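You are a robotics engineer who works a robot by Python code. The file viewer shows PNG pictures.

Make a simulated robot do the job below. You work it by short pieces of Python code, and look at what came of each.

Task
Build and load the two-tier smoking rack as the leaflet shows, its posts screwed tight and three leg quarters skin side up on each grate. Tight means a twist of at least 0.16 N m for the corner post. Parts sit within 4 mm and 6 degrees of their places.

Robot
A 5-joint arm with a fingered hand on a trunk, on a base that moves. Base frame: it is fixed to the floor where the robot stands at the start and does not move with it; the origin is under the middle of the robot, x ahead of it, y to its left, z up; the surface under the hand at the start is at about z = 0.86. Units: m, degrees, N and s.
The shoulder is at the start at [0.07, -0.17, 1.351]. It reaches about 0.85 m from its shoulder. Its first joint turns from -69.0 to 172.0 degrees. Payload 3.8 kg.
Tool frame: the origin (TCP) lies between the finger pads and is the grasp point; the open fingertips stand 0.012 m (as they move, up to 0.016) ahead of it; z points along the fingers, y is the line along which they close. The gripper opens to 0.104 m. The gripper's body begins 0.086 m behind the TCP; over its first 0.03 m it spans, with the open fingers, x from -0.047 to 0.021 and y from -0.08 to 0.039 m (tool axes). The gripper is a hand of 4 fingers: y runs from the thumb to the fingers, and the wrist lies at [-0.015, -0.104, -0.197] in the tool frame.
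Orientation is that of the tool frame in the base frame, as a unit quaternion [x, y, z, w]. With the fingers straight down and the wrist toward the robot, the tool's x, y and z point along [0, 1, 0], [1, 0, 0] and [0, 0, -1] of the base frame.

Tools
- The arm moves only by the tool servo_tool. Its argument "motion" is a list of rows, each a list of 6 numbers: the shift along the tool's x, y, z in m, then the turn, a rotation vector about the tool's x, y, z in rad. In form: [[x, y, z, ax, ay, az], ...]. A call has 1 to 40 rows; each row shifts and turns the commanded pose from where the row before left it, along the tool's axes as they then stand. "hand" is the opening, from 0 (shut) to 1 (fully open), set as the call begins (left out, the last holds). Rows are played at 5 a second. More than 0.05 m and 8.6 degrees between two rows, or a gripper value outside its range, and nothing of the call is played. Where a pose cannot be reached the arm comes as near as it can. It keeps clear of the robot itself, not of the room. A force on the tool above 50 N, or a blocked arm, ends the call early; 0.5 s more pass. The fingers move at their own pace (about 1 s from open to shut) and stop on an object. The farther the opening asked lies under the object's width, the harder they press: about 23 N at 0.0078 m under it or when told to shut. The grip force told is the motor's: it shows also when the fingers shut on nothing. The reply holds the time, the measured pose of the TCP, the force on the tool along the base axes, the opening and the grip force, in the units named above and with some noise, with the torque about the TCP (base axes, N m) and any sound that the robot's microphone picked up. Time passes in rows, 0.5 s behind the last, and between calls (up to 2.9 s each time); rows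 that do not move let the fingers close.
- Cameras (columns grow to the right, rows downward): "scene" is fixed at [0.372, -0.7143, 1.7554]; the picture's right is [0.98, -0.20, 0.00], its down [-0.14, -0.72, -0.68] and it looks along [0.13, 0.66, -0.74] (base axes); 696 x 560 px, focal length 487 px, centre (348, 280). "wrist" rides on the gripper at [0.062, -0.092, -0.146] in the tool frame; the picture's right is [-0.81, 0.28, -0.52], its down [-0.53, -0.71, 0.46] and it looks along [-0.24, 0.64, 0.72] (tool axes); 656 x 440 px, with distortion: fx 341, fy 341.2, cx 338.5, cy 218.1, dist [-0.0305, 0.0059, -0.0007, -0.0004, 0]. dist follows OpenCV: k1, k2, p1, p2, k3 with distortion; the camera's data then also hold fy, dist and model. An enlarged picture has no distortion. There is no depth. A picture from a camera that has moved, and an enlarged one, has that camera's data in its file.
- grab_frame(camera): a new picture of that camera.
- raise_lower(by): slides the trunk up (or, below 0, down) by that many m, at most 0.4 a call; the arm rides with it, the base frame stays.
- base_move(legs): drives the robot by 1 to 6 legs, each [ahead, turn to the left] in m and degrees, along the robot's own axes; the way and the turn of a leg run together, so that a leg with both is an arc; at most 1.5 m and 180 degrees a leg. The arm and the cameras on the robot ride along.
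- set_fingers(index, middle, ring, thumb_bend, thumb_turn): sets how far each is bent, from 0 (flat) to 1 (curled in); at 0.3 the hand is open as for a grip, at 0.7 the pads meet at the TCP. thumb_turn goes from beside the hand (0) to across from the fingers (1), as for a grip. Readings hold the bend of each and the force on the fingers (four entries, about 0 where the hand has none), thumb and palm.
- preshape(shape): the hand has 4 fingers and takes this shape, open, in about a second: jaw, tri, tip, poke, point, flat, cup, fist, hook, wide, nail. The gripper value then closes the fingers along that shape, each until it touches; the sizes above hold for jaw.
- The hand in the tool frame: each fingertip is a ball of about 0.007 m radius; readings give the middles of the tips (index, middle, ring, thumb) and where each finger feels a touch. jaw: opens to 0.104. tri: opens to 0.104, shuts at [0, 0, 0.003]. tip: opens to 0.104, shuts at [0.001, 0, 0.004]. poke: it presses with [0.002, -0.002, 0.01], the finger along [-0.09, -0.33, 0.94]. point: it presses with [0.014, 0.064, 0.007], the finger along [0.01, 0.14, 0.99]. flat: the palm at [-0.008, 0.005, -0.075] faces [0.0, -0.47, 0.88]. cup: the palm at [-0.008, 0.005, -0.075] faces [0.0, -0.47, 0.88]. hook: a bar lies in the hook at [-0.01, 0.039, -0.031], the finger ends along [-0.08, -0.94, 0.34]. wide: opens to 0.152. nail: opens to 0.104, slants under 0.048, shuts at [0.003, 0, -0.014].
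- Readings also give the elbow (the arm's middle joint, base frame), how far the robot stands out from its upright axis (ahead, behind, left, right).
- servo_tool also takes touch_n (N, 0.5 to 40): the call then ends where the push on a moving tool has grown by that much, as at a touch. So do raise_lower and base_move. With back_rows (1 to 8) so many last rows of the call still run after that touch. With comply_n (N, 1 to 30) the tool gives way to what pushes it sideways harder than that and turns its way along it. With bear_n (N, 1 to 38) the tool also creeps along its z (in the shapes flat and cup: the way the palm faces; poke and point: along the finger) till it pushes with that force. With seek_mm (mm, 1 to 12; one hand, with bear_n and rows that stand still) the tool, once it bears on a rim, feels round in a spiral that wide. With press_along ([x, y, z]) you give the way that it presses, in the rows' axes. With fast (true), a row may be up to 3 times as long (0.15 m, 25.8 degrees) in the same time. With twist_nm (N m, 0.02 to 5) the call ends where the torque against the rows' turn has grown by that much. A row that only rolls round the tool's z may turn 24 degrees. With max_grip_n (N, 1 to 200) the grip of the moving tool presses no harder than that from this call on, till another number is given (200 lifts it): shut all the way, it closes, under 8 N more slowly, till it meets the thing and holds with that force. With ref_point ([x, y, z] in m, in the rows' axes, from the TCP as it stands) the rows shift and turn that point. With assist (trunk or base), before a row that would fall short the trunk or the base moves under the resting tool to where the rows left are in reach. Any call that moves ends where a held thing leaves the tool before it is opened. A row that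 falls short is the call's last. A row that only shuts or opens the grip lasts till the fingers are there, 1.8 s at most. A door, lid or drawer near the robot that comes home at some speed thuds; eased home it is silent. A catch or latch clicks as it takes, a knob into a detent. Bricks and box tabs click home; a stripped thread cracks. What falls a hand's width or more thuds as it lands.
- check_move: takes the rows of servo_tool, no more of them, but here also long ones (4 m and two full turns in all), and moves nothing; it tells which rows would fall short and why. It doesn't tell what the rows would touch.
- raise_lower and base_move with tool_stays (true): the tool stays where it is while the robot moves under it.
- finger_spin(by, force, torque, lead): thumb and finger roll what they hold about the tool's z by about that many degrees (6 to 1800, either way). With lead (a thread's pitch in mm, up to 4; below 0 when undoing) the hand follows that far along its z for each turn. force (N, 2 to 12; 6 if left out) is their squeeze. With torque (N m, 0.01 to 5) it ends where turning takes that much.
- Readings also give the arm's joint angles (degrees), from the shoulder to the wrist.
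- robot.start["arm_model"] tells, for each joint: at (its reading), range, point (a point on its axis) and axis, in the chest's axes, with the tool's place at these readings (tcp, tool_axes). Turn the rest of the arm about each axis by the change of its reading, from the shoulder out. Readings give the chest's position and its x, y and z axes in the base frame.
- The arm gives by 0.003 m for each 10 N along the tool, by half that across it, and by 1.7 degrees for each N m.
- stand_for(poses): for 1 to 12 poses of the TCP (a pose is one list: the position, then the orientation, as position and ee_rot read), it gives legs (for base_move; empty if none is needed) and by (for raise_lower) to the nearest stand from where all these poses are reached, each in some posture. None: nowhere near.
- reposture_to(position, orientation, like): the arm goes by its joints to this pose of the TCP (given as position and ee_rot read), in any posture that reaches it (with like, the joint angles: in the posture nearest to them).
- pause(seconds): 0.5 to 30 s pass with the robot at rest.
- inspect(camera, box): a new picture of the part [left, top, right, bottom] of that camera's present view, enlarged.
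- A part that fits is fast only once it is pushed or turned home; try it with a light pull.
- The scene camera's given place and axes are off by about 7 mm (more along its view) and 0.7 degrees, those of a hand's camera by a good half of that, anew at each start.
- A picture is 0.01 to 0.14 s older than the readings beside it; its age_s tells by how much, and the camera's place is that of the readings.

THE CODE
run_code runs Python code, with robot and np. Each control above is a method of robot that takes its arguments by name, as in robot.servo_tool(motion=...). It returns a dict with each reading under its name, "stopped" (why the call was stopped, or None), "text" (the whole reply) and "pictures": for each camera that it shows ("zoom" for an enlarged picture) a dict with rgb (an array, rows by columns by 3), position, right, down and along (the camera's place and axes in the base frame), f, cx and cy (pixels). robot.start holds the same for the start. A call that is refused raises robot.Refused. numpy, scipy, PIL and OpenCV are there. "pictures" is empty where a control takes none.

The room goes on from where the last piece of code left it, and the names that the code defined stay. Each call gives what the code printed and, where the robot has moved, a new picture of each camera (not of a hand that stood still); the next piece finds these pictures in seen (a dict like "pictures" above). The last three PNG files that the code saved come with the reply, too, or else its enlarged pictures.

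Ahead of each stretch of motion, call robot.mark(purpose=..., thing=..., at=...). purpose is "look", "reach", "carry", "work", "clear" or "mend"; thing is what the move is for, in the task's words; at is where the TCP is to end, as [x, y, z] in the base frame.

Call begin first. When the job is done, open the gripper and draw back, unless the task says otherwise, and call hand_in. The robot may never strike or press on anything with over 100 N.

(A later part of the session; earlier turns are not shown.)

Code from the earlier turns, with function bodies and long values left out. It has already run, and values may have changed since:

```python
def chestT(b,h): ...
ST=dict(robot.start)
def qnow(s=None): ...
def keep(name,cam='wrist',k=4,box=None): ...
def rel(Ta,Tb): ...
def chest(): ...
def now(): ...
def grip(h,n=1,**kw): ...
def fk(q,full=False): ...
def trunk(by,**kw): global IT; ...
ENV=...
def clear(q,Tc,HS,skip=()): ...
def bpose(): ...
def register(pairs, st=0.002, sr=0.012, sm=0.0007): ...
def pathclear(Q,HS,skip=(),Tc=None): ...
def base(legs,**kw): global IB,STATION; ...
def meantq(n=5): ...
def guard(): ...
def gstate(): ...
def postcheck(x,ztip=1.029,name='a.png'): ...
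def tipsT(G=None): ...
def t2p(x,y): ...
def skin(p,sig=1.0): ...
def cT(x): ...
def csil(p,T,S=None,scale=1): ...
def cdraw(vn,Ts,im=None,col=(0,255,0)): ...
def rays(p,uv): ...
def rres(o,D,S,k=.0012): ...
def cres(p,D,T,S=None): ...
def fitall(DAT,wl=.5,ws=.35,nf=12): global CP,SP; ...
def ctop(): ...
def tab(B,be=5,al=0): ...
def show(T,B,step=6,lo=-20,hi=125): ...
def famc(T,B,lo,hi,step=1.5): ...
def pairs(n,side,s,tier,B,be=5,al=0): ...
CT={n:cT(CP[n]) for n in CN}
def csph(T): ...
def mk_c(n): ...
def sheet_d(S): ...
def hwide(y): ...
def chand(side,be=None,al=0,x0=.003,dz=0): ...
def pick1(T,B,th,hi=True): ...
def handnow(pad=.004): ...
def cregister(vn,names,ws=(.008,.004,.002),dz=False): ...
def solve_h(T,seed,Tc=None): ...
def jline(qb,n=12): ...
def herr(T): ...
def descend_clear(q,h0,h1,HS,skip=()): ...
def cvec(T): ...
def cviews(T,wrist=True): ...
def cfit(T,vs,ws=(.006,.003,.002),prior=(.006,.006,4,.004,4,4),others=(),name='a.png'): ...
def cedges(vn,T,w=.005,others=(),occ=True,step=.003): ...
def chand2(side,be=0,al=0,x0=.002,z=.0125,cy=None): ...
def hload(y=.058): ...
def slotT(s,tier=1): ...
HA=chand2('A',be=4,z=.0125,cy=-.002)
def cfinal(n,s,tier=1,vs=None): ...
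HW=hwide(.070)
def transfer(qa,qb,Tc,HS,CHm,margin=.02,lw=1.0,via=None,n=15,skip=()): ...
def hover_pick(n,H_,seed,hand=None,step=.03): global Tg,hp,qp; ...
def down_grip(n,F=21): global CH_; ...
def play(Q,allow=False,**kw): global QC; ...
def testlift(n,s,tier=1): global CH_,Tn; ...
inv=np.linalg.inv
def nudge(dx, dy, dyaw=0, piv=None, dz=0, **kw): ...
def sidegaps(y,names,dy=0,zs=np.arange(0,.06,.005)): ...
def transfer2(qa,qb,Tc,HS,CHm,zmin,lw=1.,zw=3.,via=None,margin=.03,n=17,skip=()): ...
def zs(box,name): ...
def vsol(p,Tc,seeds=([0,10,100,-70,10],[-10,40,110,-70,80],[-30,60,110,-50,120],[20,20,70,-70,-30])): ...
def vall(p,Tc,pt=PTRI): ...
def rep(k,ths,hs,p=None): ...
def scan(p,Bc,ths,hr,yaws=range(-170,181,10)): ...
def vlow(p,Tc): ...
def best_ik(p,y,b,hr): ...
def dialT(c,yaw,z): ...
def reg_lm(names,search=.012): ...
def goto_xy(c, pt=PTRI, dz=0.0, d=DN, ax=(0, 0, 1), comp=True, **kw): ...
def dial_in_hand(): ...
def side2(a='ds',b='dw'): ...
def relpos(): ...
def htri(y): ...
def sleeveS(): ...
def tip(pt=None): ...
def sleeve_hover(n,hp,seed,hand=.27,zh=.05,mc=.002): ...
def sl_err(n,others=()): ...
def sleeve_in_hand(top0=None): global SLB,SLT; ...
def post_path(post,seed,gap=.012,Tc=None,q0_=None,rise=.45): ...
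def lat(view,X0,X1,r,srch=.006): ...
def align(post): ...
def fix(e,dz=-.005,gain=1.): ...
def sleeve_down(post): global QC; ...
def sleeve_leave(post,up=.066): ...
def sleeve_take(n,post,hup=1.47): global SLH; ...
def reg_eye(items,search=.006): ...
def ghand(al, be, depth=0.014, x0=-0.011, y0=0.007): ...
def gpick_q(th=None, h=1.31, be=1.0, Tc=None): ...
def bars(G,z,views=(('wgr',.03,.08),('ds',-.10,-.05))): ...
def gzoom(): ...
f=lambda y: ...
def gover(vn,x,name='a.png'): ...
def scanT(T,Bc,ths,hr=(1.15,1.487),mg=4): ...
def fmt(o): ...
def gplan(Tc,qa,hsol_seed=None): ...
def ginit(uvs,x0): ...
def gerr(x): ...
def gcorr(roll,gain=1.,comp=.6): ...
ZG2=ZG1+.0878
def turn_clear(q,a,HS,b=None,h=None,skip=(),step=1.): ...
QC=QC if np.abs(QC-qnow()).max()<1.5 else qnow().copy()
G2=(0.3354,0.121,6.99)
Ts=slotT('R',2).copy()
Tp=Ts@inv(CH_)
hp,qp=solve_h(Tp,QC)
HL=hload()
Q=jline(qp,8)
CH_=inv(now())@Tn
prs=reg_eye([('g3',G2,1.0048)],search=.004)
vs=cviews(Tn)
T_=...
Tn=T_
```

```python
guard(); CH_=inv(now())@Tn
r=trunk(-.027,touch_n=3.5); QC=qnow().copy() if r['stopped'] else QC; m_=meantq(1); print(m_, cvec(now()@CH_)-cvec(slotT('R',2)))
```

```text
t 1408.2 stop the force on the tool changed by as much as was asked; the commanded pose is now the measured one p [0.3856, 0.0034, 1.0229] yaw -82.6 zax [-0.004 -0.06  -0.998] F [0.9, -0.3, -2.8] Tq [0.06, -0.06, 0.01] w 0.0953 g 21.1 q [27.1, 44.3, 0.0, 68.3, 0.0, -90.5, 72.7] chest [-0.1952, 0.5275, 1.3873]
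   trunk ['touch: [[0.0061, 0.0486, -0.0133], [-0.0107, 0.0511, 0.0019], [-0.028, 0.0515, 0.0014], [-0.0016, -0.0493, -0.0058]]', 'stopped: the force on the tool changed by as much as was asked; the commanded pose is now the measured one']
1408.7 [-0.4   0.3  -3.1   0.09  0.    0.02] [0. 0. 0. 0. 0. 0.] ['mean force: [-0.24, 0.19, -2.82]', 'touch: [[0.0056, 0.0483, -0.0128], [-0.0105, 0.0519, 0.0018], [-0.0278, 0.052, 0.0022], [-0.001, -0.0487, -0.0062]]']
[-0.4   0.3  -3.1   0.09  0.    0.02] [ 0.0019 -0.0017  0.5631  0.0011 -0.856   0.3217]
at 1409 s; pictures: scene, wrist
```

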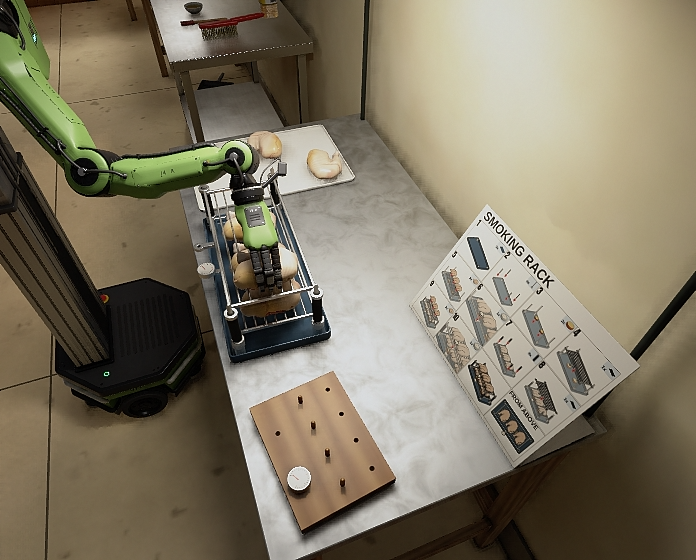

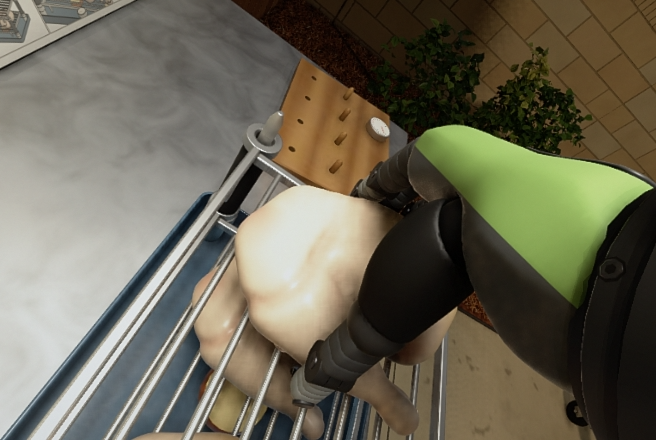

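```python
Tn=now()@CH_; T_=cfit(Tn,cviews(Tn),ws=(.004,.003,.002),prior=(.003,.003,3,.001,2,2)); d=cvec(T_)-cvec(slotT('R',2)); print(d)
assert np.hypot(d[0],d[1])<.0028
robot.mark(purpose='clear',thing='leg quarter',at=(now()[:3,3]+[0,0,.095]).tolist())
grip(.76); gstate()
x=cvec(T_); x[3]=ZG2; x[4:]=0; CT['c3']=cT(x); cfinal('c3','R',2,cviews(CT['c3'])); ENV['c3']=mk_c('c3'); sidegaps(abs(ST['fingertips'][3][1]),['c3'])
```

```text
chicken [ 0.3519 -0.0029  7.6343  1.0058 -0.2822  0.3583] moved [-0.7  0.1  0.2 -0.4  0.6  0. ] n [71, 65] med 0.44
[ 0.0012 -0.0016  0.8067  0.0007 -0.2822  0.3583]
t 1410.7 stop None p [0.3831, 0.0021, 1.0234] yaw -82.5 zax [-0.004 -0.062 -0.998] F [0.2, -0.4, 0.1] Tq [-0.03, 0.02, 0.0] w 0.1166 g 0.1 q [26.9, 44.4, 0.0, 68.3, 0.0, -90.3, 72.8] chest [-0.1957, 0.5279, 1.3874]
    [0.1, 0.0, 0.1, 0.0, 0.0, 0.0] [[0.0056, 0.0648, -0.0007], [-0.0112, 0.0644, 0.0009], [-0.0289, 0.0649, -0.0027], [-0.0002, -0.0649, -0.0021]] ['mean force: [0.2, -0.17, -0.11]']
   ff [0.1, 0.0, 0.1, 0.0, 0.0, 0.0] bend [0.28, 0.27, 0.26, 0.13, 0.97] cont None F [0.2, -0.17, -0.11] Tq [-0.03, 0.02, 0.0] ang [-82.6   3.5  -0.7]
   chicken [ 0.3516 -0.0012  7.6634  1.0051  0.1968  0.051 ] moved [-0.3  1.7  0.  -0.   0.2  0.1] n [69, 65] med 0.46
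   error mm [0.9 0.1] deg 0.8
0.0649 thumb c3 [-1.   0.9  2.5  4.6  6.9  9.3 12.2 15.6 19.3 23.3 27.5 31.8]
0.0649 fing c3 [ 9.2 10.1 10.7 11.8 13.4 15.2 17.4 20.  23.  26.2 29.7 33.3]
at 1411 s; pictures: scene, wrist, a.png, c.png
```

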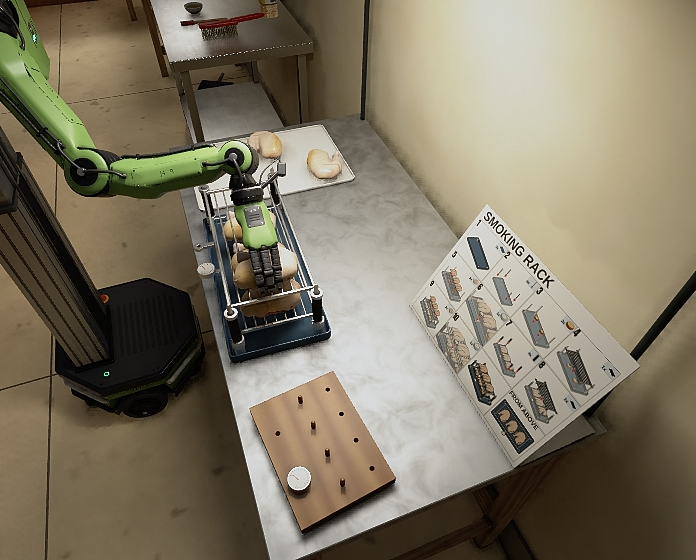

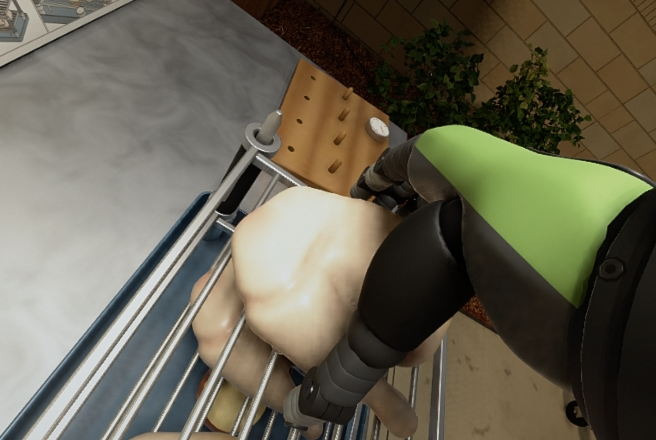

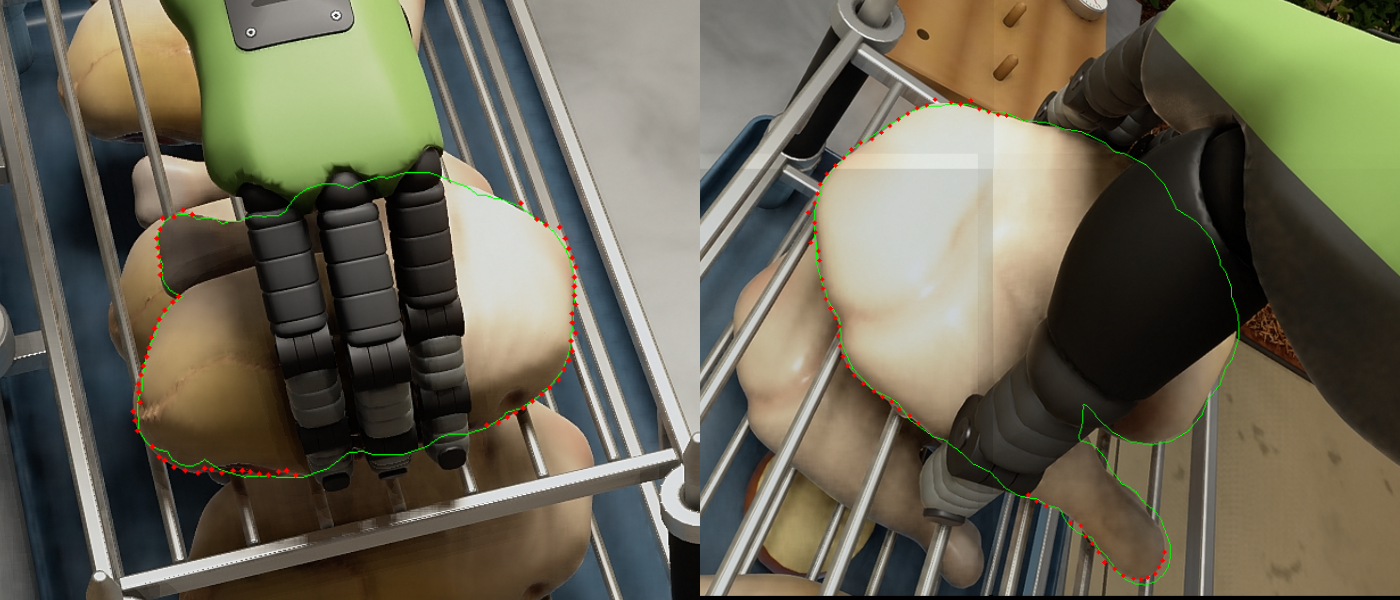

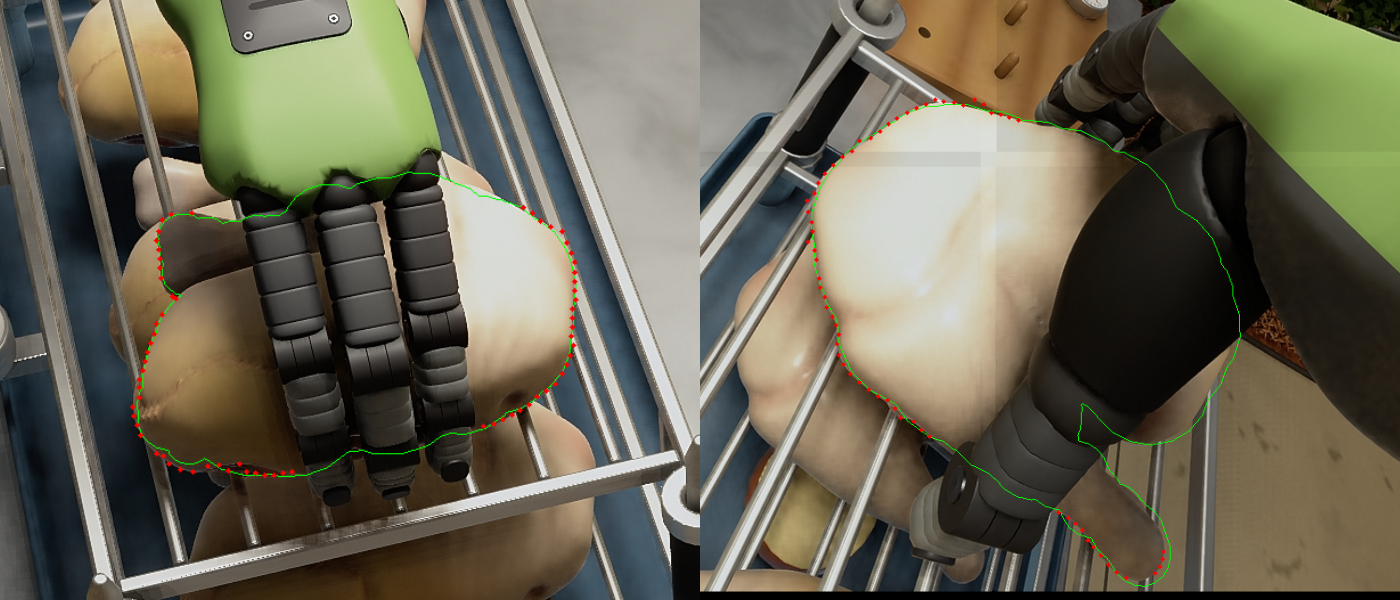

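```python
r=trunk(1.485-chest()[2,3]); QC=qnow().copy() if r['stopped'] else QC
cfinal('c3','R',2)
B=bpose(); print(fmt(scanT(CT['c2']@HA,B[:2],range(48,76,3))))
h2,q2=pick1(CT['c2']@HA,B,58); print(h2,q2, clear(q2,chestT((B[0],B[1],58),h2),HW,('c2','sheet','table')), turn_clear(QC,58-B[2],HW))
```

```text
t 1412.4 stop None p [0.3843, 0.0016, 1.1193] yaw -82.5 zax [-0.004 -0.06  -0.998] F [0.3, 0.4, 0.2] Tq [0.0, 0.02, 0.0] w 0.1166 g 0.0 q [26.8, 44.3, 0.0, 68.2, 0.0, -90.2, 72.8] chest [-0.1948, 0.5279, 1.4835]
   trunk []
   chicken [ 0.3514 -0.0006  7.3997  1.0051  0.0858  0.4314] moved [-0.2  0.6 -0.3  0.  -0.1  0.4] n [95] med 0.45
   error mm [0.7 0.7] deg 0.6
48:h1.28[10, 23, 107, -82, 36]m33 51:h1.32[5, 26, 102, -75, 42]m40 54:h1.35[1, 29, 99, -69, 47]m45 57:h1.38[-3, 31, 96, -65, 52]m48 60:h1.39[-6, 34, 93, -61, 57]m51 63:h1.41[-9, 36, 91, -58, 62]m53 66:h1.42[-13, 38, 90, -55, 67]m53 69:h1.43[-16, 41, 88, -53, 73]m50 72:h1.44[-20, 43, 88, -52, 79]m46 75:h1.44[-24, 46, 87, -50, 85]m42
1.3820268323224965 [ -3.7306  31.9677  94.933  -63.2896  53.6539] (0.0787, 'pNL') (0.0715, 'c3', 2)
at 1412 s; pictures: scene, wrist, c.png
```

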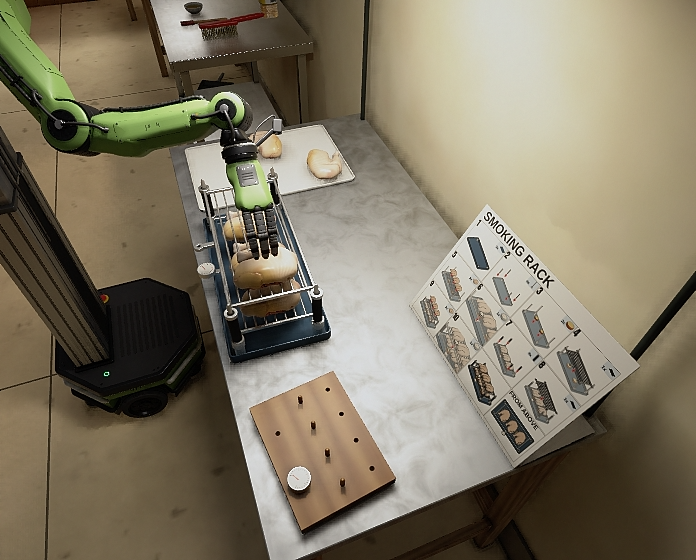

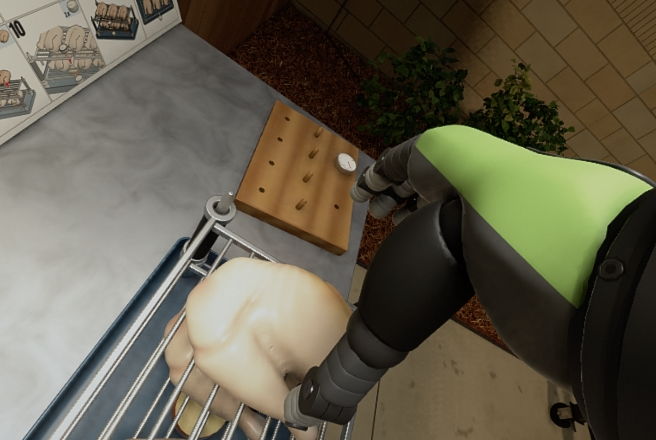

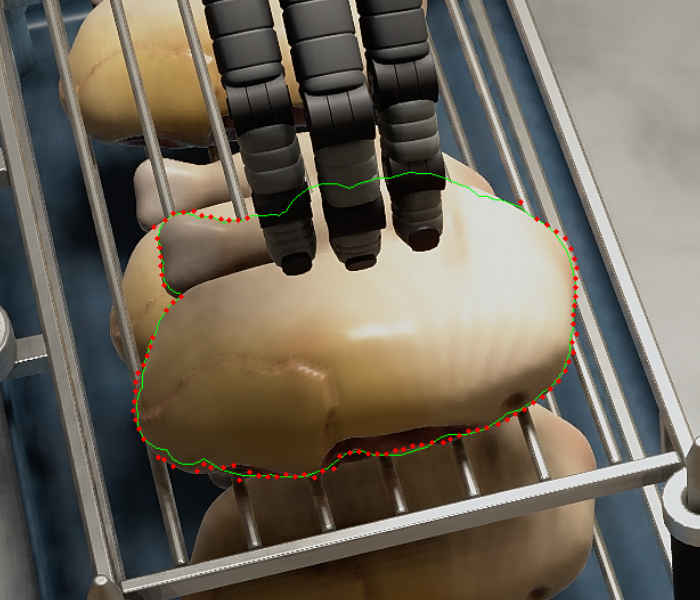

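```python
guard(); Tg=CT['c2']@HA
robot.mark(purpose='reach',thing='leg quarter',at=Tg[:3,3].tolist())
r=base([[0,(58-bpose()[2])/1.019]]); assert not r['stopped']
keep('wc','wrist',2)
try: cregister('wc',['c6'],ws=(.010,.006,.003)); 
except Exception as e: print('no view',e)
```

```text
t 1415.1 stop None p [0.5847, 0.6002, 1.1201] yaw -35.0 zax [ 0.045 -0.047 -0.998] F [-0.5, -1.0, 0.2] Tq [-0.02, -0.01, 0.02] w 0.1166 g 0.0 q [26.9, 44.4, 0.0, 68.4, 0.0, -90.3, 72.8] chest [-0.1948, 0.5279, 1.4836]
   base [-0.217   0.5193 57.8473] []
   reg [-3.6   2.52  0.05 -0.05] n 130 med 0.58
   reg [-0.02  1.89 -0.13 -0.07] n 130 med 0.67
   reg [-0.18  0.77 -0.06 -0.04] n 128 med 0.58
   base [-0.2208  0.5245 57.7073]
at 1415 s; pictures: scene, wrist, a.png
```

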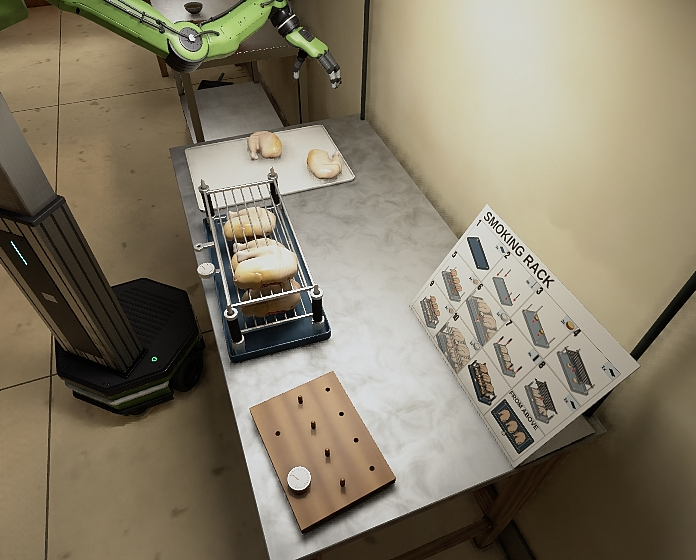

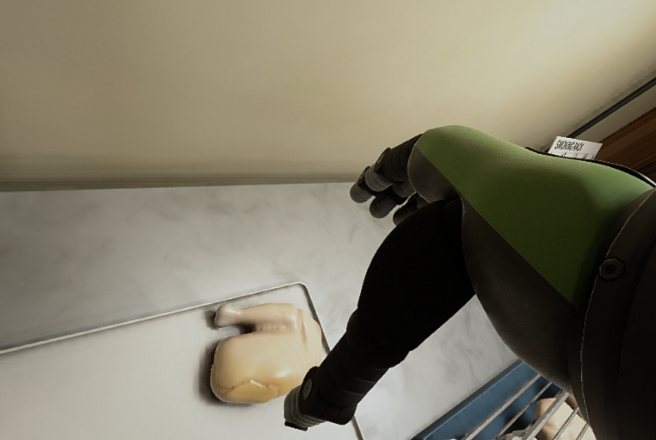

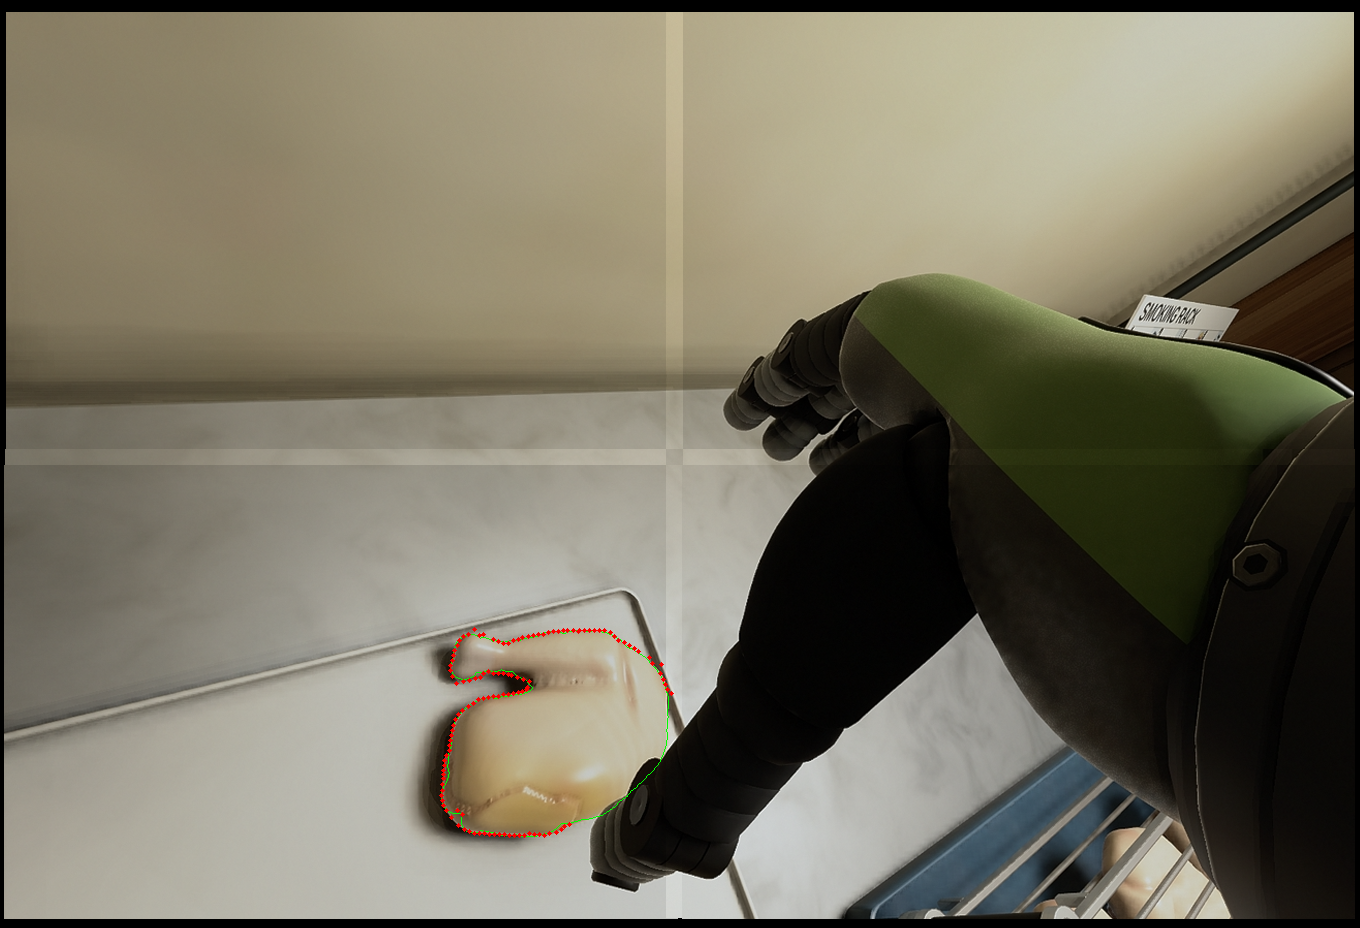

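```python
guard(); e=hover_pick('c2',HA,q2,hand=.835)
keep('wc','wrist',2); cregister('wc',['c2'],ws=(.008,.004,.002)); print(herr(Tg))
```

```text
h 1.39 [ -4.  32.  93. -61.  53.] (0.0675, 'c2') (0.0877, 'pNL')
t 1418.1 stop None p [0.4123, 0.6833, 0.9741] yaw 14.1 zax [ 0.068  0.015 -0.998] F [-0.5, 0.0, -0.2] Tq [0.03, -0.02, -0.02] w 0.1266 g 0.0 q [-3.7, 31.8, 0.0, 93.1, 0.0, -61.3, 53.1] chest [-0.195, 0.5282, 1.4836]
   rows 11 now [0.3847 0.6865 0.9739] err [ 0.2  0.5 -0.3 -0.1  1.7  2.9] []
   err in hand axes [-0.2 -0.5 -0. ] (array([-0.4, -0.3, 93.4]), array([ 0.2, -0. , -0.1]))
   reg [ 1.33 -0.6  -0.16  0.04] n 68 med 0.4
   reg [-0.01  0.03  0.    0.03] n 73 med 0.33
   reg [ 0.03 -0.09  0.01  0.03] n 74 med 0.39
   base [-0.2197  0.5242 57.5191]
(array([ 1.3, -2.5, 93.4]), array([ 0. , -0. , -0.1]))
at 1418 s; pictures: scene, wrist, a.png
```

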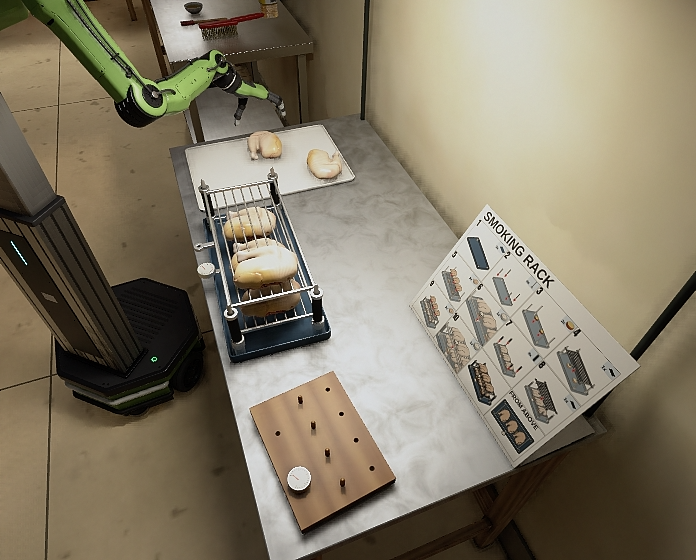

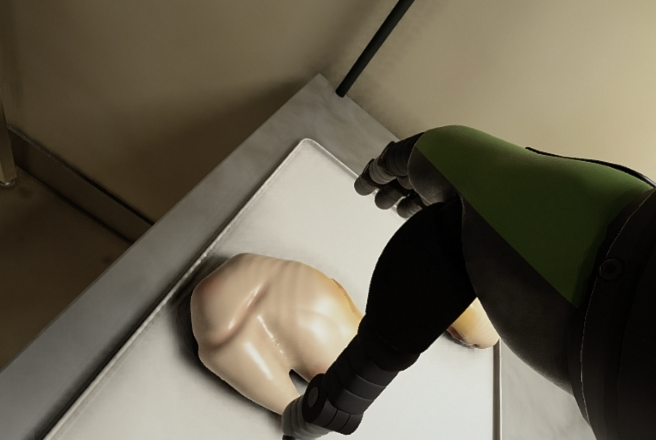

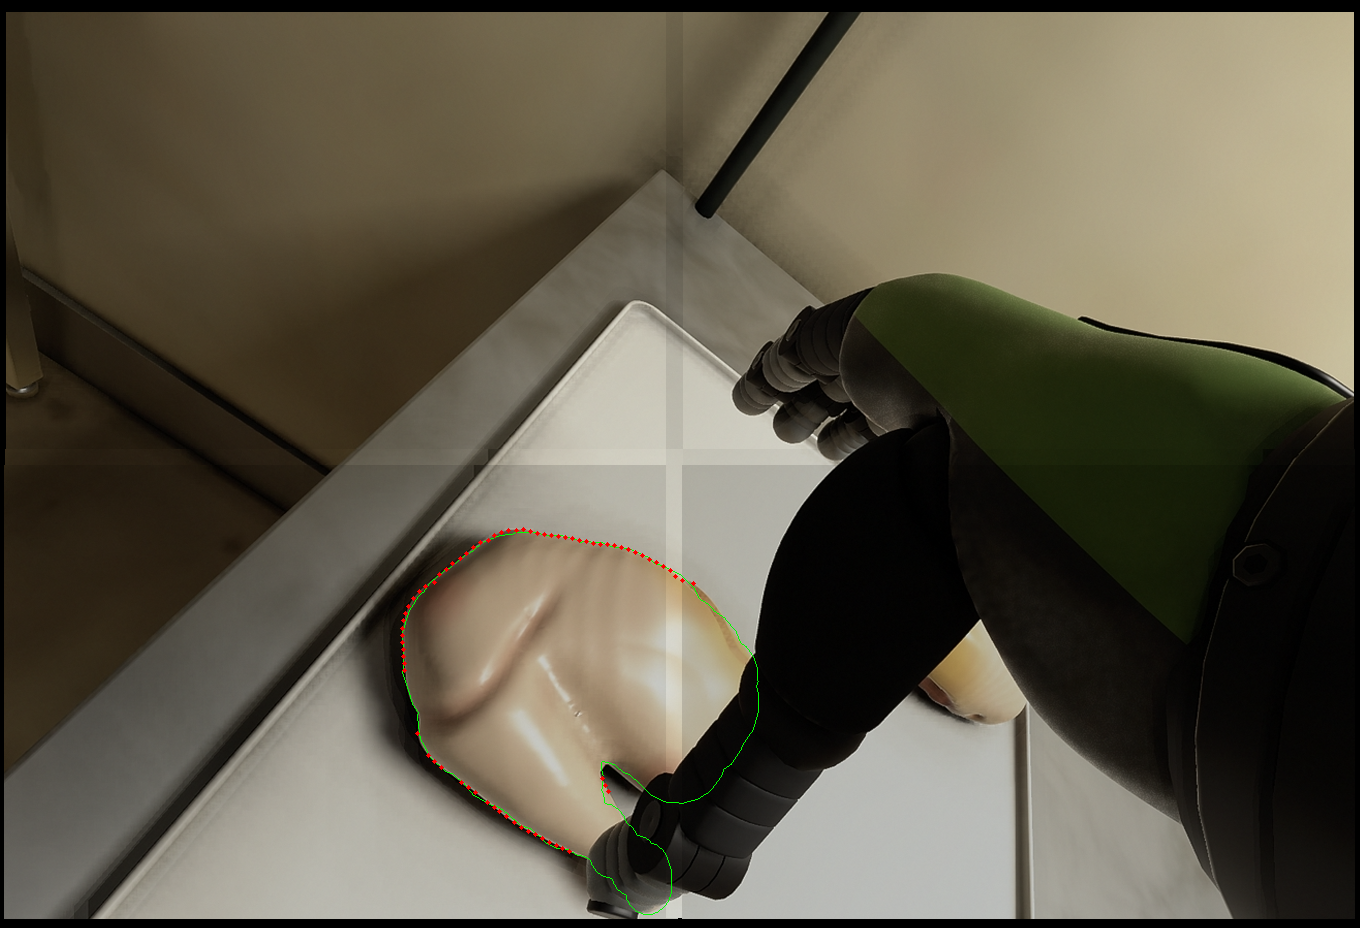

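```python
guard(); down_grip('c2'); CH0=CH_.copy(); m_=testlift('c2','M',2); print(m_)
```

```text
t 1419.3 stop None p [0.4123, 0.6834, 0.9166] yaw 14.1 zax [ 0.068  0.015 -0.998] F [-0.1, 0.5, -0.4] Tq [0.01, 0.01, 0.01] w 0.1266 g 0.0 q [-3.7, 31.9, 0.0, 93.3, 0.0, -61.5, 53.2] chest [-0.1939, 0.5294, 1.4256]
   trunk []
t 1422.2 stop None p [0.4134, 0.6831, 0.8782] yaw 14.1 zax [ 0.068  0.018 -0.998] F [-0.1, -1.7, -0.3] Tq [0.0, -0.03, -0.01] w 0.1266 g 0.0 q [-3.7, 31.7, 0.0, 92.7, 0.0, -61.0, 53.1] chest [-0.1946, 0.5288, 1.3913]
   trunk []
   (array([ 1.8, -2.5, -1.2]), array([-0. , -0.1, -0.1])) None
t 1423.6 stop None p [0.4129, 0.6841, 0.8815] yaw 14.2 zax [ 0.069  0.02  -0.997] F [-0.1, -0.9, 3.3] Tq [0.08, -0.04, 0.06] w 0.0974 g 20.8 q [-3.7, 31.7, 0.0, 92.9, 0.0, -60.9, 53.1] chest [-0.1957, 0.5295, 1.3905]
    [16.3, 5.7, 3.5, 0.1, 25.6, 0.1] [[0.0056, 0.0572, 0.0034], [-0.0116, 0.0552, 0.0034], [-0.0278, 0.0559, -0.0002], [0.0003, -0.0559, 0.0023]] ['mean force: [0.08, -0.06, 1.56]', 'touch: [[0.0055, 0.0487, -0.0144], [-0.0116, 0.0508, 0.0008], [-0.0266, 0.0522, -0.0004], [0.001, -0.0464, -0.0167]]']
   ff [16.3, 5.7, 3.5, 0.1, 25.6, 0.1] bend [0.31, 0.33, 0.32, 0.34, 0.98] cont [[-0.1, -8.5, -17.8], [0.0, -4.4, -2.6], [1.2, -3.7, -0.2], [0.7, 9.5, -19.0]] F [0.08, -0.06, 1.56] Tq [0.08, -0.04, 0.06] ang [14.7  4.1  0.1]
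   tips [[13.5, -60.5, 16.9], [-3.7, -58.5, 16.7], [-19.9, -59.0, 20.4], [7.9, 52.4, 10.0]]
t 1425.0 stop None p [0.4139, 0.6829, 0.8887] yaw 14.1 zax [ 0.068  0.013 -0.998] F [-0.2, 0.0, -4.4] Tq [0.0, 0.04, 0.02] w 0.0948 g 21.0 q [-3.7, 31.9, 0.0, 93.2, 0.0, -61.4, 53.3] chest [-0.1946, 0.5287, 1.3975]
   trunk ['touch: [[0.0063, 0.0482, -0.0143], [-0.0108, 0.0502, 0.0015], [-0.0266, 0.0509, 0.0012], [0.0002, -0.0496, -0.008]]']
None
   ff [14.7, 6.2, 4.3, 0.0, 26.0, 0.0] bend [0.32, 0.33, 0.33, 0.34, 0.97] cont [[0.7, -8.9, -17.1], [0.4, -5.6, -4.3], [0.6, -6.0, 0.8], [-0.1, 6.3, -10.3]] F [0.08, -0.06, 1.56] Tq [0.0, 0.04, 0.02] ang [14.5  4.1 -0. ]
1425.5 [ 0.3   0.   -4.    0.   -0.01 -0.03] [0. 0. 0. 0. 0. 0.] ['mean force: [0.34, -0.03, -4.37]', 'touch: [[0.0055, 0.0477, -0.0125], [-0.0103, 0.0508, 0.0008], [-0.0269, 0.0517, 0.001], [0.0006, -0.0488, -0.0085]]']
   ff [14.7, 6.7, 4.4, 0.1, 26.3, 0.0] bend [0.31, 0.33, 0.33, 0.34, 0.98] cont [[-0.5, -10.2, -14.9], [0.8, -4.2, -3.4], [0.3, -5.2, 0.6], [1.7, 7.1, -11.9]] F [0.34, -0.03, -4.37] Tq [0.0, -0.01, -0.03] ang [14.5  4.1 -0. ]
   chicken [  0.3843   0.674  104.0957   0.8726   1.136   -0.1951] moved [-1.7 -2.6 -0.2  0.2  1.  -0.2] n [78, 59] med 0.54
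[ 0.3   0.   -4.    0.   -0.01 -0.03]
at 1426 s; pictures: scene, wrist, a.png
```

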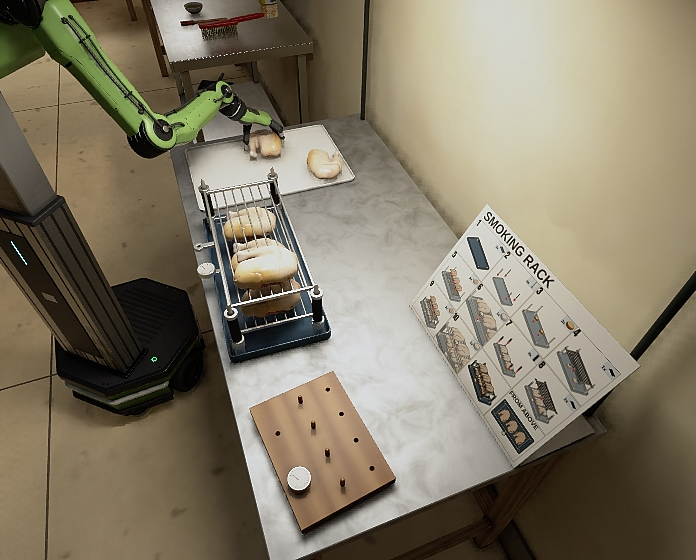

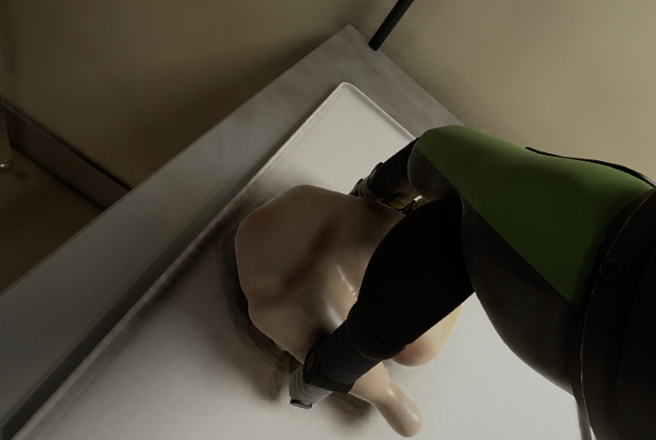

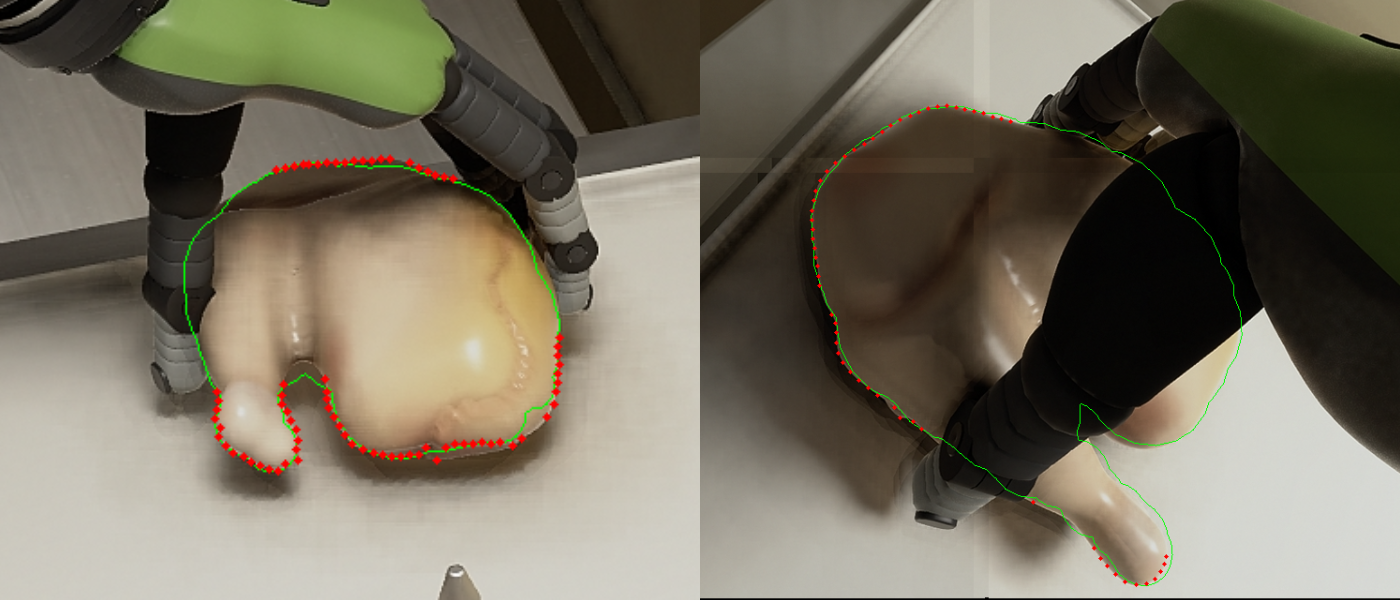

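```python
Cn=inv(now())@Tn; print(cvec(inv(CH0)),cvec(inv(Cn)))
CH_=inv(cT((cvec(now()@CH0)+cvec(Tn))/2))@now(); CH_=inv(CH_); ENV.pop('c2',None); HL=hload()
Tp=slotT('M',2)@inv(CH_); B=bpose()
print(fmt(scanT(Tp,B[:2],np.arange(12,24,1))))
for y in(.056,.06,.063,.066):
    H=hwide(y); S=np.c_[H[:,:3]@Tp[:3,:3].T+Tp[:3,3],H[:,3]]; print(y,ENV['c3'](S).min().round(4), [ENV['c3'](S+[0,0,z,0]).min().round(4) for z in(.01,.02,.03)])
```

```text
[  0.0077  -0.0032   0.1167   0.0162  -0.0852 175.9483] [  0.0096  -0.0054   0.3624   0.0162  -1.0883 176.1345]
14:h1.37[17, 43, 92, -109, 84]m6 15:h1.40[14, 42, 89, -105, 87]m10 16:h1.43[12, 42, 87, -101, 89]m14 17:h1.45[10, 42, 84, -97, 91]m18 18:h1.47[8, 41, 81, -94, 93]m21
0.056 0.0086 [np.float64(0.0093), np.float64(0.0112), np.float64(0.0158)]
0.06 0.0052 [np.float64(0.0054), np.float64(0.008), np.float64(0.0134)]
0.063 0.0023 [np.float64(0.0029), np.float64(0.0065), np.float64(0.0127)]
0.066 -0.0004 [np.float64(0.0006), np.float64(0.0053), np.float64(0.0124)]
at 1426 s; pictures: none, as the robot has not moved
```

```python
guard(); hb,qb=pick1(Tp,B,15.8); print(hb,qb)
Tc=chest().copy(); Tc[2,3]=1.485
Q=transfer2(QC,qb,Tc,HL,CH_,0.95,lw=.5)
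tc=turn_clear(qb,15.8-B[2],HL,h=1.485); print(tc); assert tc[0]>.025 and pathclear(Q,HL,Tc=Tc)[0]>.025
robot.mark(purpose='carry',thing='leg quarter',at=Tp[:3,3].tolist())
r=trunk(1.485-chest()[2,3]); assert not r['stopped']; gstate()
Q[0]=QC; r=play(Q,step=.02,ang=5,hold=1,free=False); gstate()
r=base([[0,(15.8-bpose()[2])/1.019]]); gstate()
```

```text
1.4244549293979867 [  11.9676   42.0361   87.1417 -101.4075   88.9715]
   path clearance (0.0843, 'sheet') margin 14
     [ -4.  32.  93. -61.  53.] [  0.385   0.675 104.163   0.959   0.602  -0.04 ]
     [ -3.  34.  94. -66.  60.] [ 0.398  0.663 97.405  0.975  0.09   0.039]
     [ -2.  36.  95. -72.  65.] [ 0.411  0.651 90.327  0.991 -0.106  0.017]
     [ -0.  38.  95. -78.  71.] [ 0.423  0.638 82.764  1.006 -0.018  0.015]
     [  2.  39.  94. -84.  76.] [ 0.434  0.627 74.677  1.021  0.061  0.024]
     [  5.  40.  92. -90.  80.] [ 0.444  0.615 66.177  1.036  0.005  0.019]
     [  8.  41.  90. -96.  85.] [ 0.454  0.604 57.431  1.05  -0.049  0.013]
     [  12.   42.   87. -101.   89.] [ 0.463  0.593 48.56   1.065 -0.005  0.025]
    max tilt 0.6
(0.0349, 'pFL', -20)
t 1427.1 stop None p [0.4142, 0.6831, 0.9762] yaw 14.1 zax [ 0.068  0.015 -0.998] F [-1.0, -0.1, -4.2] Tq [0.04, -0.01, 0.0] w 0.0972 g 20.9 q [-3.6, 31.7, 0.0, 92.9, 0.0, -61.2, 53.2] chest [-0.1945, 0.5296, 1.4863]
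   trunk ['touch: [[0.0051, 0.048, -0.0135], [-0.0114, 0.0511, 0.0006], [-0.0266, 0.0518, 0.0007], [0.0003, -0.0491, -0.0074]]']
   ff [14.3, 6.8, 4.6, 0.0, 25.8, 0.1] bend [0.31, 0.34, 0.33, 0.34, 0.98] cont [[-0.6, -9.2, -16.4], [0.0, -2.8, -4.1], [0.6, -5.1, 0.3], [1.5, 7.5, -9.3]] F [0.34, -0.03, -4.37] Tq [0.04, -0.01, 0.0] ang [14.5  3.9  0. ]
t 1430.2 stop None p [0.4993, 0.5951, 1.0818] yaw -41.5 zax [ 0.06  -0.036 -0.998] F [-0.9, 0.3, -4.3] Tq [0.05, -0.03, 0.01] w 0.1022 g 21.0 q [11.8, 42.1, 0.0, 87.1, 0.0, -100.9, 89.0] chest [-0.1948, 0.5293, 1.4864]
   rows 14 now [0.4734 0.5972 1.0823] err [-0.7 -0.7 -0.7  1.6 -4.   4.5] ['touch: [[0.0063, 0.047, -0.0132], [-0.0119, 0.0498, 0.0016], [-0.0282, 0.051, 0.0009], [-0.0006, -0.0459, -0.018]]']
   ff [14.8, 6.6, 4.3, 0.0, 24.6, 0.0] bend [0.31, 0.34, 0.33, 0.33, 0.98] cont [[-0.5, -11.3, -15.8], [-0.5, -4.1, -3.1], [-1.3, -4.5, -0.1], [0.0, 11.1, -20.3]] F [0.34, -0.03, -4.37] Tq [0.05, -0.03, 0.01] ang [-41.    4.    0.8]
t 1432.7 stop None p [0.3706, 0.1214, 1.0819] yaw -83.0 zax [ 0.022 -0.067 -0.998] F [-0.6, -0.4, -4.2] Tq [0.0, -0.01, 0.0] w 0.1021 g 20.6 q [12.0, 42.0, 0.0, 87.0, 0.0, -101.2, 89.2] chest [-0.1946, 0.5291, 1.4864]
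   base [-0.2193  0.5251 15.6231] ['touch: [[0.006, 0.0468, -0.013], [-0.0116, 0.0502, 0.002], [-0.0267, 0.0515, 0.001], [0.0014, -0.0459, -0.0175]]']
   ff [14.6, 6.4, 4.0, 0.1, 23.9, 0.1] bend [0.31, 0.34, 0.33, 0.33, 0.97] cont [[-1.1, -10.3, -16.5], [-0.2, -3.7, -2.7], [0.1, -3.5, 0.0], [1.4, 10.6, -20.1]] F [0.34, -0.03, -4.37] Tq [0.0, -0.01, 0.0] ang [-83.3   3.9   0.8]
at 1433 s; pictures: scene, wrist
```

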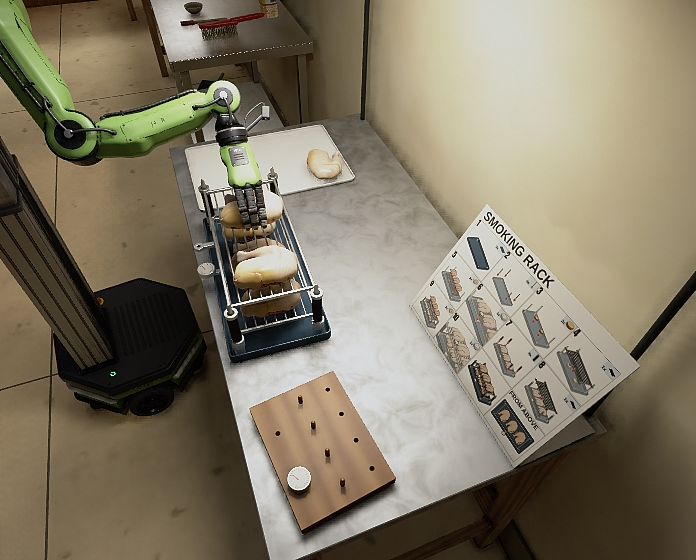

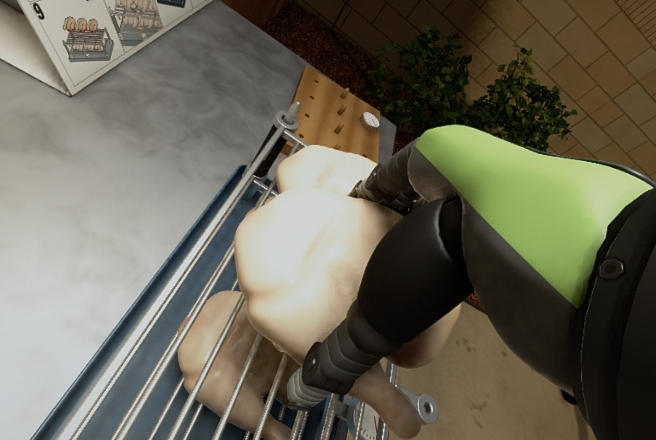

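```python
prs=reg_eye([('gt',G2,1.0048),('g3',G2,1.0048)],search=.009)
register(prs[:1],st=.004,sr=.008,sm=.0007)
prs=reg_eye([('gt',G2,1.0048),('g3',G2,1.0048)],search=.005)
Tn=now()@CH_; vs=cviews(Tn)
for v in (['cs'],['cw'],vs):
    T_=cfit(Tn,v,ws=(.005,.003,.002),prior=(.003,.003,3,.0015,2,2),others=[CT['c3']]); print(v,cvec(T_)-cvec(slotT('M',2)))
print(cvec(Tn)-cvec(slotT('M',2)))
```

```text
gt [-2.8  2.3  0. ]
   g3 [-5.1  3.   0. ]
   registered [ 2.57 -2.35  0.01] res [array([-0.1,  0.1])] base [-0.2167  0.5227 15.6376]
   gt [-0.1  0.1  0. ]
   g3 [-2.4  0.8  0. ]
   chicken [ 0.339   0.1176  5.98    1.0665 -0.2918  0.9819] moved [ 1.1 -0.3 -0.6  0.6 -0.1  0.9] n [67] med 0.42
['cs'] [ 0.003  -0.004  -0.8476  0.0614 -0.2918  0.9819]
   chicken [ 0.339   0.1171  6.1644  1.0652 -0.3637 -0.9188] moved [ 1.1 -0.7 -0.4 -0.7 -0.2 -1. ] n [56] med 0.26
['cw'] [ 0.003  -0.0044 -0.6632  0.0601 -0.3637 -0.9188]
   chicken [ 0.3389  0.1179  5.7288  1.0658 -0.1277  0.1711] moved [ 1.1  0.1 -0.8 -0.2  0.1  0.1] n [66, 53] med 0.38
['cs', 'cw'] [ 0.003  -0.0037 -1.0988  0.0607 -0.1277  0.1711]
[ 0.0019 -0.0037 -0.2747  0.0608 -0.1878  0.0697]
at 1433 s; pictures: t.png, a.png
```

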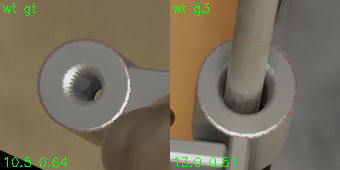

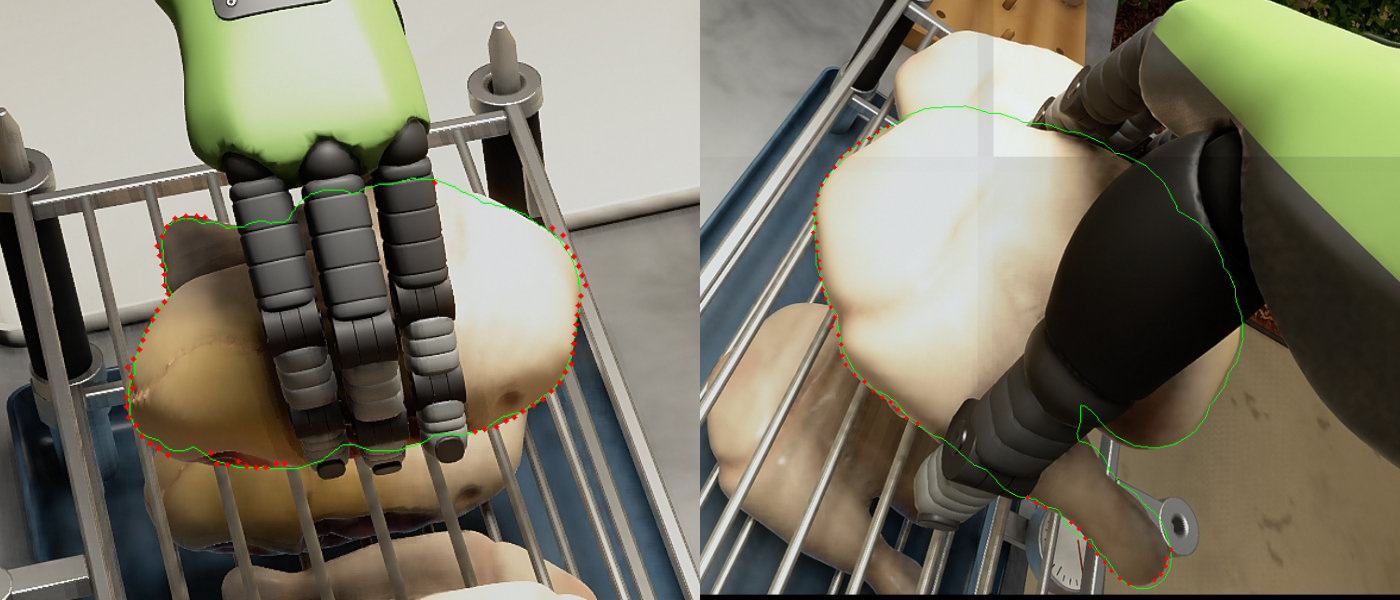

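```python
guard(); Tn=T_; CH_=inv(now())@Tn; Ts=slotT('M',2).copy(); Ts[:2,3]+=[.0003,-.001]; Tp=Ts@inv(CH_)
hp,qp=solve_h(Tp,QC); print(hp,qp,qp-QC,rel(chestT(bpose(),hp)@fk(qp),Tp).round(4)); HL=hload()
Q=jline(qp,8); print(pathclear(Q,HL)); assert np.abs(qp-QC).max()<12 and hp<1.465
robot.mark(purpose='carry',thing='leg quarter',at=Tp[:3,3].tolist())
play(Q,step=.015,ang=3,hold=1,free=False); print(cvec(now()@CH_)-cvec(slotT('M',2)))
r=trunk(-((now()@CH_)[2,3]-ZG2-.025))
prs=reg_eye([('gt',G2,1.0048),('g3',G2,1.0048)],search=.004)
Tn=now()@CH_; vs=cviews(Tn)
for v in (['cs'],['cw'],vs):
    T_=cfit(Tn,v,ws=(.004,.003,.002),prior=(.003,.003,3,.0015,2,2),others=[CT['c3']]); print(v,cvec(T_)-cvec(slotT('M',2)))
print(cvec(Tn)-cvec(slotT('M',2)))
```

```text
1.4266898112152966 [  11.0844   42.0012   88.1982 -101.0923   88.8786] [-0.8832 -0.0349  1.0565  0.3153 -0.0929] [-0.0004 -0.0002  0.0006  0.0004 -0.0009 -0.0001]
(0.0368, 'c3')
t 1434.0 stop None p [0.3691, 0.1244, 1.0808] yaw -82.2 zax [ 0.021 -0.067 -0.998] F [-0.2, 0.4, -4.5] Tq [0.05, -0.02, -0.04] w 0.1021 g 20.8 q [11.2, 42.0, 0.0, 87.8, 0.0, -101.0, 89.1] chest [-0.1937, 0.5281, 1.4868]
   rows 3 now [0.3459 0.1158 1.0805] err [-1.3 -1.8 -0.8 -0.7 -0.5 -5.6] ['touch: [[0.0061, 0.0471, -0.0129], [-0.0119, 0.0503, 0.0015], [-0.0265, 0.0499, 0.0009], [0.0013, -0.0457, -0.0181]]']
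[ 0.0018 -0.0026 -0.3188  0.059  -0.0481  0.0451]
t 1435.1 stop None p [0.3684, 0.1231, 1.0486] yaw -82.2 zax [ 0.023 -0.071 -0.997] F [-0.4, 0.1, -4.4] Tq [0.02, -0.05, 0.0] w 0.103 g 20.7 q [11.1, 42.1, 0.0, 88.0, 0.0, -101.0, 89.2] chest [-0.1949, 0.5281, 1.4537]
   trunk ['touch: [[0.0064, 0.0477, -0.0133], [-0.0118, 0.0493, 0.0015], [-0.0269, 0.0505, 0.0016], [0.0002, -0.0464, -0.0185]]']
   gt [ 0.2 -0.6  0. ]
   g3 [-1.9 -0.4  0. ]
   chicken [ 0.3366  0.1191  6.6714  1.0329 -1.7437  2.2854] moved [-0.8  0.5  0.1  0.6 -1.6  2.4] n [66] med 0.34
['cs'] [ 0.0006 -0.0024 -0.1562  0.0278 -1.7437  2.2854]
   chicken [ 0.3363  0.1193  7.3263  1.032  -0.8579 -1.884 ] moved [-1.1  0.7  0.8 -0.3 -0.7 -1.8] n [54] med 0.28
['cw'] [ 0.0003 -0.0022  0.4987  0.0269 -0.8579 -1.884 ]
   chicken [ 0.3364  0.1207  6.738   1.0311 -1.2893  1.4745] moved [-1.   2.1  0.2 -1.1 -1.1  1.5] n [64, 53] med 0.43
['cs', 'cw'] [ 0.0004 -0.0008 -0.0896  0.026  -1.2893  1.4745]
[ 0.0014 -0.0029 -0.2854  0.0272 -0.1889 -0.0745]
at 1435 s; pictures: scene, wrist, t.png, a.png
```

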